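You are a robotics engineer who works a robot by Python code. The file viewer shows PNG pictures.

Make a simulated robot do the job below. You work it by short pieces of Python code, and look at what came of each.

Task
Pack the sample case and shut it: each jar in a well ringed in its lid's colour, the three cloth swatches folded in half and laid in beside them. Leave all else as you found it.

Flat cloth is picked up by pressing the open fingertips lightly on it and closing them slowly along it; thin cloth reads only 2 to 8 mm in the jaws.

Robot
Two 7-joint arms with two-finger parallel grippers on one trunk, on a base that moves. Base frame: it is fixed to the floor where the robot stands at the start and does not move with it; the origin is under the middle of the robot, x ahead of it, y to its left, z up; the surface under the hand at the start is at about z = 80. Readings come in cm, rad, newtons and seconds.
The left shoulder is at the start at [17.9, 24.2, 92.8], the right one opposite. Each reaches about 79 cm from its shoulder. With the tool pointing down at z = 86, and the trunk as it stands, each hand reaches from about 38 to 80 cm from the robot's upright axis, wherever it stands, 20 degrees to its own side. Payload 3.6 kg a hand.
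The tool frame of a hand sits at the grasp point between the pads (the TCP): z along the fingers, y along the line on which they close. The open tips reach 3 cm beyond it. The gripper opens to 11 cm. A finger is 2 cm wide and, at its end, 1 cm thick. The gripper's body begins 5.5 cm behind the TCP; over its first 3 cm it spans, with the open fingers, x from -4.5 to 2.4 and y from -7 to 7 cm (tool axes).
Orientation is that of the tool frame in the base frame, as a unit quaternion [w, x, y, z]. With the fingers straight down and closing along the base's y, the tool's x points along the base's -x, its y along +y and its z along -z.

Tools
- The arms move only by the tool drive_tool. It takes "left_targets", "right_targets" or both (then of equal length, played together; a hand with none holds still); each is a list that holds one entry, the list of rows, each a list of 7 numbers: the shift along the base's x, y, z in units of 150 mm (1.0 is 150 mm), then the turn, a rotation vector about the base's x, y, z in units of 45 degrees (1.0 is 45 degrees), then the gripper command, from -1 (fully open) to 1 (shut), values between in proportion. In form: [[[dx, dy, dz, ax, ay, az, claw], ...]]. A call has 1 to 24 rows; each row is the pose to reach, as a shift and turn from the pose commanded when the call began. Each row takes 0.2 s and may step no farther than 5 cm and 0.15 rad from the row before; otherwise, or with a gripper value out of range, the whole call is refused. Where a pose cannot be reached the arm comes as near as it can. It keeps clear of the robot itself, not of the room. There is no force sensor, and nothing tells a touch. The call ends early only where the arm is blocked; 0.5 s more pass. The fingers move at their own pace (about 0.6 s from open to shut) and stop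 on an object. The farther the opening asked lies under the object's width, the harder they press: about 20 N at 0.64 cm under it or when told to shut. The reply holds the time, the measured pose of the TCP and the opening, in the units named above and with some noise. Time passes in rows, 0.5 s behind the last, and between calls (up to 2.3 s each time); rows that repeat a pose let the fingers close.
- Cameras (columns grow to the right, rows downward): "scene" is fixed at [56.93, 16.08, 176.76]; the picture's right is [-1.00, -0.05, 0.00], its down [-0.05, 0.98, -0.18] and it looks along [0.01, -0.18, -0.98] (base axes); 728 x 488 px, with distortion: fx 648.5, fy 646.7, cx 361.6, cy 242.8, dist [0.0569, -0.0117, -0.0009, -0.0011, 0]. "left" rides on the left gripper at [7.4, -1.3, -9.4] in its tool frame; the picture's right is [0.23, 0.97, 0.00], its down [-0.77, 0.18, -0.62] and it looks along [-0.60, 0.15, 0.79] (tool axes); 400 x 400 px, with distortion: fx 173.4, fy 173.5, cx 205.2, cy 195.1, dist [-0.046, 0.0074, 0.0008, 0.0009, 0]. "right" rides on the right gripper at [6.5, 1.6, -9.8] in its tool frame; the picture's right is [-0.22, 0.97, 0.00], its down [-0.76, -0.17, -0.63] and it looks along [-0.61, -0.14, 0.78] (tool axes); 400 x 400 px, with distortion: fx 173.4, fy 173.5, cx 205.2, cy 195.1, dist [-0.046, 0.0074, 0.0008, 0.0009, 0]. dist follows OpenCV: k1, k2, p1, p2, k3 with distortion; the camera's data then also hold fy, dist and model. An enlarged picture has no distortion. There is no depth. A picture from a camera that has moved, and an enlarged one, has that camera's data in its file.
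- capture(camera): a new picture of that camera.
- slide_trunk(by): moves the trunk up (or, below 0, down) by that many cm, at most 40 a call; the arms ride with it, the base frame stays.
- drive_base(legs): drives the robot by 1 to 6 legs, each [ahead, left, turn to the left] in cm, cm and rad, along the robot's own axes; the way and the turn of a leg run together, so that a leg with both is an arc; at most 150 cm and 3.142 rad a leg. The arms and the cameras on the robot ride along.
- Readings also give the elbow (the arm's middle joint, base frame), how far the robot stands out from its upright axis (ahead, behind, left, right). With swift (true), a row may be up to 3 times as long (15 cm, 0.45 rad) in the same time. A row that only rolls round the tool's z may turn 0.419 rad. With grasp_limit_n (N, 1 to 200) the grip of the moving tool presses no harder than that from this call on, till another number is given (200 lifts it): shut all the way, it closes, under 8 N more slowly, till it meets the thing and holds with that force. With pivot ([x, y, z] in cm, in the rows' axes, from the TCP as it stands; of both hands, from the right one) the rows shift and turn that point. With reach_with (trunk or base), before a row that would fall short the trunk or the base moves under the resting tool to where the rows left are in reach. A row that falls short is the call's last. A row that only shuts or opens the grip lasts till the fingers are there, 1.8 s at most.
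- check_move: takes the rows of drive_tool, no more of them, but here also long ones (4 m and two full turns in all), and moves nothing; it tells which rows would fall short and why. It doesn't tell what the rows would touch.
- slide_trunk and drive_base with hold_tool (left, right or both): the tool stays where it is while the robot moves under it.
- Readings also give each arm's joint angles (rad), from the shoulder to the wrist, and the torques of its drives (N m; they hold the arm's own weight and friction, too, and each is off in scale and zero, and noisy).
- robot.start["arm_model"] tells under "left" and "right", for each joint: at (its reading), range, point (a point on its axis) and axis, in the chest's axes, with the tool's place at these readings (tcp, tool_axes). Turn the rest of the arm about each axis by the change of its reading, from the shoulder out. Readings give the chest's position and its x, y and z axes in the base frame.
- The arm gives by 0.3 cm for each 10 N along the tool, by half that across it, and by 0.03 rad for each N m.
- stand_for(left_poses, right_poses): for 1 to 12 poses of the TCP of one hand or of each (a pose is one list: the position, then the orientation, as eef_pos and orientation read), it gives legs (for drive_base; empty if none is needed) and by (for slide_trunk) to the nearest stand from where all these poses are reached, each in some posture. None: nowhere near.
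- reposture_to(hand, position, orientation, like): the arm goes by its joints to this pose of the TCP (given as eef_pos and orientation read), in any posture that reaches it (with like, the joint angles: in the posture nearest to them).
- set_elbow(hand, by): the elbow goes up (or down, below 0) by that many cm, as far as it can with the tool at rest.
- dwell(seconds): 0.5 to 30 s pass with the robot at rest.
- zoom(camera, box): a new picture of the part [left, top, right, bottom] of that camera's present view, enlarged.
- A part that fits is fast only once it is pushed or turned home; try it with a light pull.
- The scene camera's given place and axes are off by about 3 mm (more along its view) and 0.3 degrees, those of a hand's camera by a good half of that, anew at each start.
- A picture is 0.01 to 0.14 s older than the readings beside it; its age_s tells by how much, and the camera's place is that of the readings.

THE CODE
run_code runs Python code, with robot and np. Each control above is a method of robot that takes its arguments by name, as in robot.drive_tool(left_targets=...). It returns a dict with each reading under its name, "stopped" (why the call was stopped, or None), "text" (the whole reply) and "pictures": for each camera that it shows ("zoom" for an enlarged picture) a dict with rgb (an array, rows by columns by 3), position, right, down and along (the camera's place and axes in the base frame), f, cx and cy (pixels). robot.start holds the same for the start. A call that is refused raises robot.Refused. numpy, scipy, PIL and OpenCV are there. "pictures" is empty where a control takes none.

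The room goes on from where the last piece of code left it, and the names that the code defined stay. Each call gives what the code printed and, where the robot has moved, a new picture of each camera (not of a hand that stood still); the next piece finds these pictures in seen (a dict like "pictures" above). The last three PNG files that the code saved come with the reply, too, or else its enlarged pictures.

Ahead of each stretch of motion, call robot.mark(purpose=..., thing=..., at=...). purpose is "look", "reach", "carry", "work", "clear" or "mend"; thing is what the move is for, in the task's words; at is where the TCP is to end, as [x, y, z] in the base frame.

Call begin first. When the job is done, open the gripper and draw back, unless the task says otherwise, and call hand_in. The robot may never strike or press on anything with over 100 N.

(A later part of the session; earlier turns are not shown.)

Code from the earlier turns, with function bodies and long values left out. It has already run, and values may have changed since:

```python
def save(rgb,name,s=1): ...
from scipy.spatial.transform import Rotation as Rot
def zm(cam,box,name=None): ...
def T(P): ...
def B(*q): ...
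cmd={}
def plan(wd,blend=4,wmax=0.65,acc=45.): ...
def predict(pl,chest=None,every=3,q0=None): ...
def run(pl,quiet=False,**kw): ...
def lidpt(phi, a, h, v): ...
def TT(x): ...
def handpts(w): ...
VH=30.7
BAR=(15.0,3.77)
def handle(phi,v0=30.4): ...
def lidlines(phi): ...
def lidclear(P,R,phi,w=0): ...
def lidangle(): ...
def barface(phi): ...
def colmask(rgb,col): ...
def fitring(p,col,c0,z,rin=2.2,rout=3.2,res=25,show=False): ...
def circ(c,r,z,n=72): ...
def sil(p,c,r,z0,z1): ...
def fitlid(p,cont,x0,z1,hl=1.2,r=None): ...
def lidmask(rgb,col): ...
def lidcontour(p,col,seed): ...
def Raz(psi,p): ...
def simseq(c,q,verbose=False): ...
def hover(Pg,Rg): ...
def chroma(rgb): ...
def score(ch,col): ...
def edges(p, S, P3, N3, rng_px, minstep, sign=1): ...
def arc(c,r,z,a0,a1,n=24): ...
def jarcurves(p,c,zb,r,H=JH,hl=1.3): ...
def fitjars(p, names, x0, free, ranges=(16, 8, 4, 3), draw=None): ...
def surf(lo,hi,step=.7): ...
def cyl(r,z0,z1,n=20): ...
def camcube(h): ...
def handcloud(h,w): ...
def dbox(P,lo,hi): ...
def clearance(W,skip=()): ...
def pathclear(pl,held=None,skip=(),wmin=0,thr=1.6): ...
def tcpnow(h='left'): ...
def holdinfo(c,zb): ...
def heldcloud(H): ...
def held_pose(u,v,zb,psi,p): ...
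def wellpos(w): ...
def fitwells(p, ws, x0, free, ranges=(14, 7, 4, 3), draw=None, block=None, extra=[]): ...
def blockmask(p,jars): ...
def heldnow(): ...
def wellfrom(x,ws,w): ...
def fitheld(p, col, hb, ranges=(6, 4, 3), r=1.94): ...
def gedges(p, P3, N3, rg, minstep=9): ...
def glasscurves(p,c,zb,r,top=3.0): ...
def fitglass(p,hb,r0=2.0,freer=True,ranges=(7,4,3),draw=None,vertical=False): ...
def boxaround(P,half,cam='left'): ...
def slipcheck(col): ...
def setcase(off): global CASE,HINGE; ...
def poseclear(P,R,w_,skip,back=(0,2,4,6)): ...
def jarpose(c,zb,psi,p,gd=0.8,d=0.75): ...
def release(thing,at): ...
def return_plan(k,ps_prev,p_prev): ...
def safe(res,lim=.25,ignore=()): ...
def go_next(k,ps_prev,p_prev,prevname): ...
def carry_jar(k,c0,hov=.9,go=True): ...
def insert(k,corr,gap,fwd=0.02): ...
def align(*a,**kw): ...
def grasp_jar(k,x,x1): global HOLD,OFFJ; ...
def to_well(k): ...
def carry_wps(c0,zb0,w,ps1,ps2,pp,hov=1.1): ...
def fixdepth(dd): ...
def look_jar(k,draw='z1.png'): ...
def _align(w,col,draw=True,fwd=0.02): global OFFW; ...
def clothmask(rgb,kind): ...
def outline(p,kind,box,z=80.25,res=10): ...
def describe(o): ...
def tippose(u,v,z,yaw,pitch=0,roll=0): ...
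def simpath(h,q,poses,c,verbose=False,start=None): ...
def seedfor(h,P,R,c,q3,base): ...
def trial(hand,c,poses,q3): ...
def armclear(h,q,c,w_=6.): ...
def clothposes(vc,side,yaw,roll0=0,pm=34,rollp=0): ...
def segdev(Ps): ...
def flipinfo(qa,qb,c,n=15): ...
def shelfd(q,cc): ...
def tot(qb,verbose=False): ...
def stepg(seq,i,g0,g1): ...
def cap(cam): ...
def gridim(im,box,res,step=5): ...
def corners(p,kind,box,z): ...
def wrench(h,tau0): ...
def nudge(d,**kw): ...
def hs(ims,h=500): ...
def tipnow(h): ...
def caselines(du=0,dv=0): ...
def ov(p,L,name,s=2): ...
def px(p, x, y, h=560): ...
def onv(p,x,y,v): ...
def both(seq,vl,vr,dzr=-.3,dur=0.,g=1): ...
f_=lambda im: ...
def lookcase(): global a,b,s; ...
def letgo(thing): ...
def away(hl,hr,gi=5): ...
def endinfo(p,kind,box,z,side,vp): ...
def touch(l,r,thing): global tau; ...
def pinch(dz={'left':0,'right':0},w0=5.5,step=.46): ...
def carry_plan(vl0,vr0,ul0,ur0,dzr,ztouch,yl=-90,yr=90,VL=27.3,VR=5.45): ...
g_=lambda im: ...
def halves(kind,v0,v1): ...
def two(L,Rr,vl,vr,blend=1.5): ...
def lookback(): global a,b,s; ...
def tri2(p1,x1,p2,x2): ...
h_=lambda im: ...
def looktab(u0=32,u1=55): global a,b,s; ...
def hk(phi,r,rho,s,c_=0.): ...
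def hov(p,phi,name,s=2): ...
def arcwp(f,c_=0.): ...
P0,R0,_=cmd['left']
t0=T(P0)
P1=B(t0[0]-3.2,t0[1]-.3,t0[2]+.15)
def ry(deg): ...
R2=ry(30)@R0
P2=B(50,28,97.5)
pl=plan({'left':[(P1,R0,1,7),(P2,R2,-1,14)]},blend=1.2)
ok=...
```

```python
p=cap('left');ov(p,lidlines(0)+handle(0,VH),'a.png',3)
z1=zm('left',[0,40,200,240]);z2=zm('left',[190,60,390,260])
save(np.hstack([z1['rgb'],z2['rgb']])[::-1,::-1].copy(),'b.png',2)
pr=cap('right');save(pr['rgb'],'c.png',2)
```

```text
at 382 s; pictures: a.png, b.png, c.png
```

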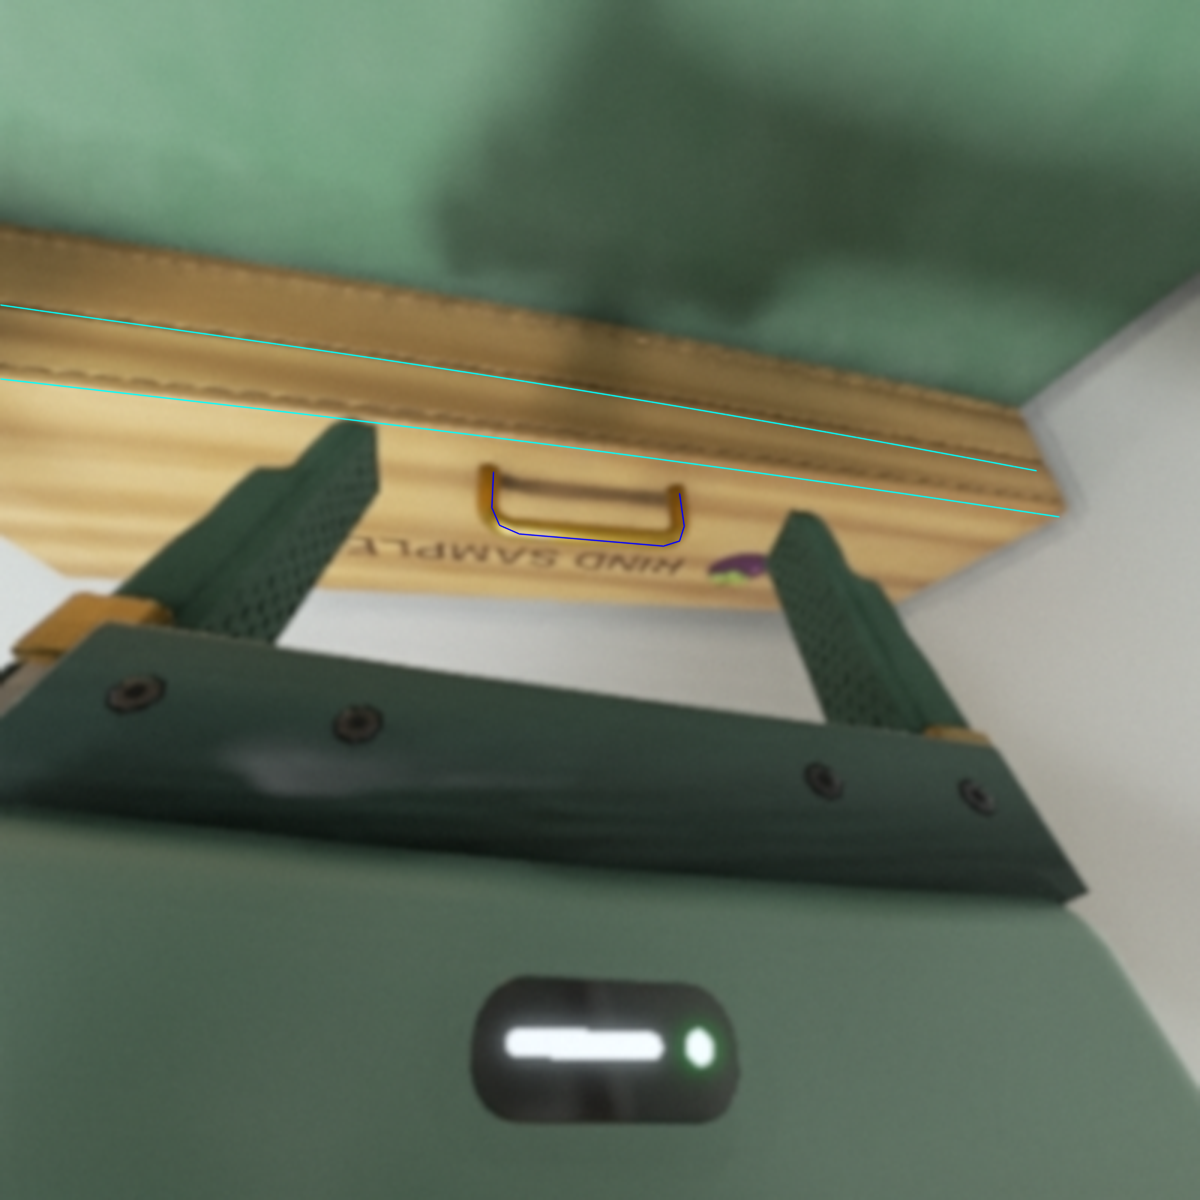

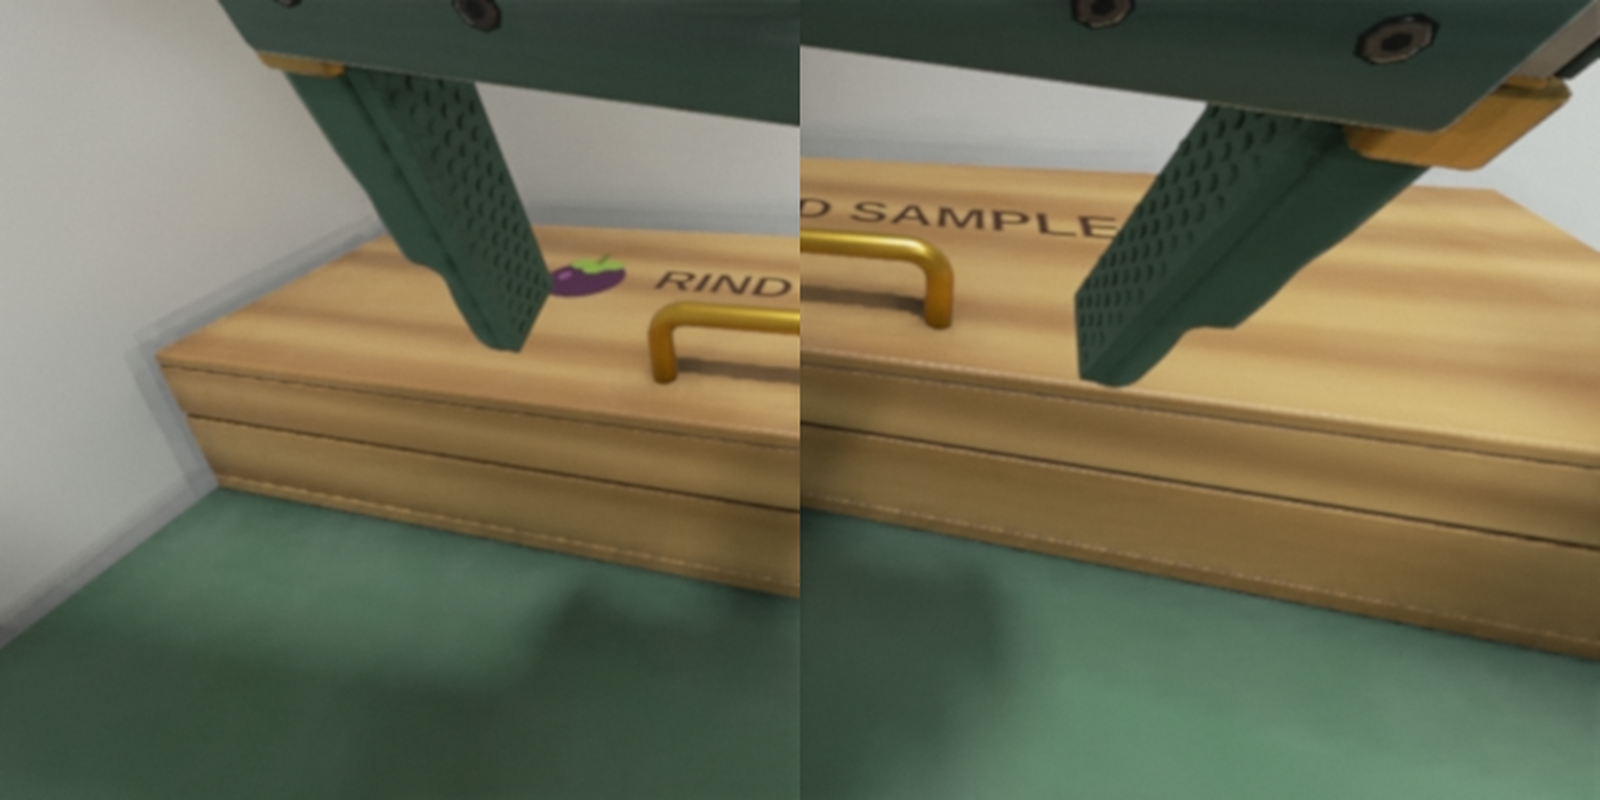

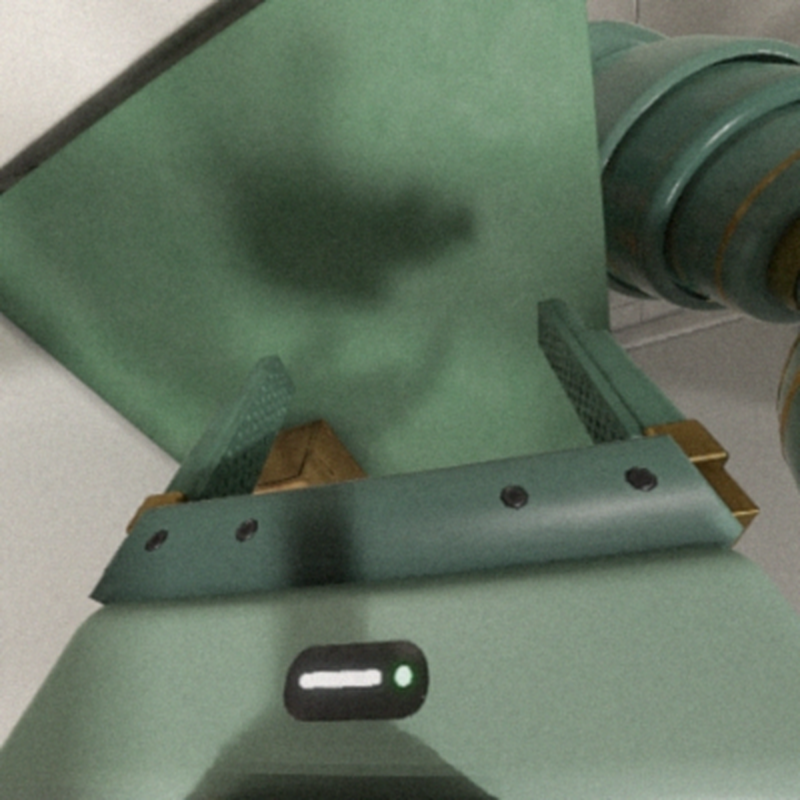

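```python
z=zm('right',[115,195,195,255]);save(z['rgb'],'a.png',2)
s0=robot.start['pictures']['scene']['rgb'];s1=cap('scene')['rgb']
save(np.vstack([s0,s1]),'b.png',1)
```

```text
at 382 s; pictures: a.png, b.png
```

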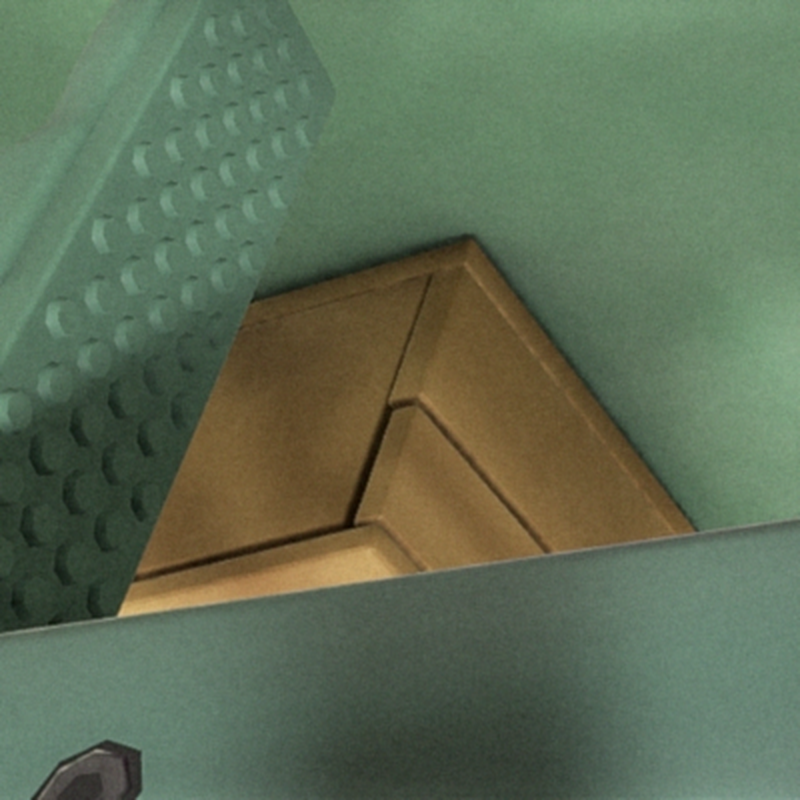

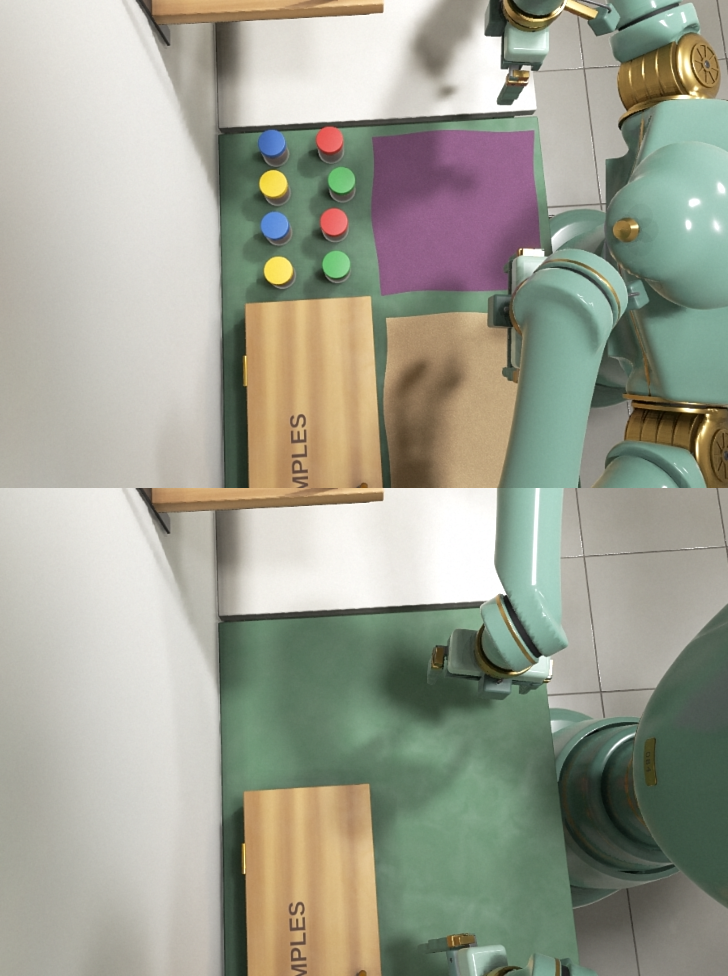

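Request:
hand_in()

```text
Handed in.
```

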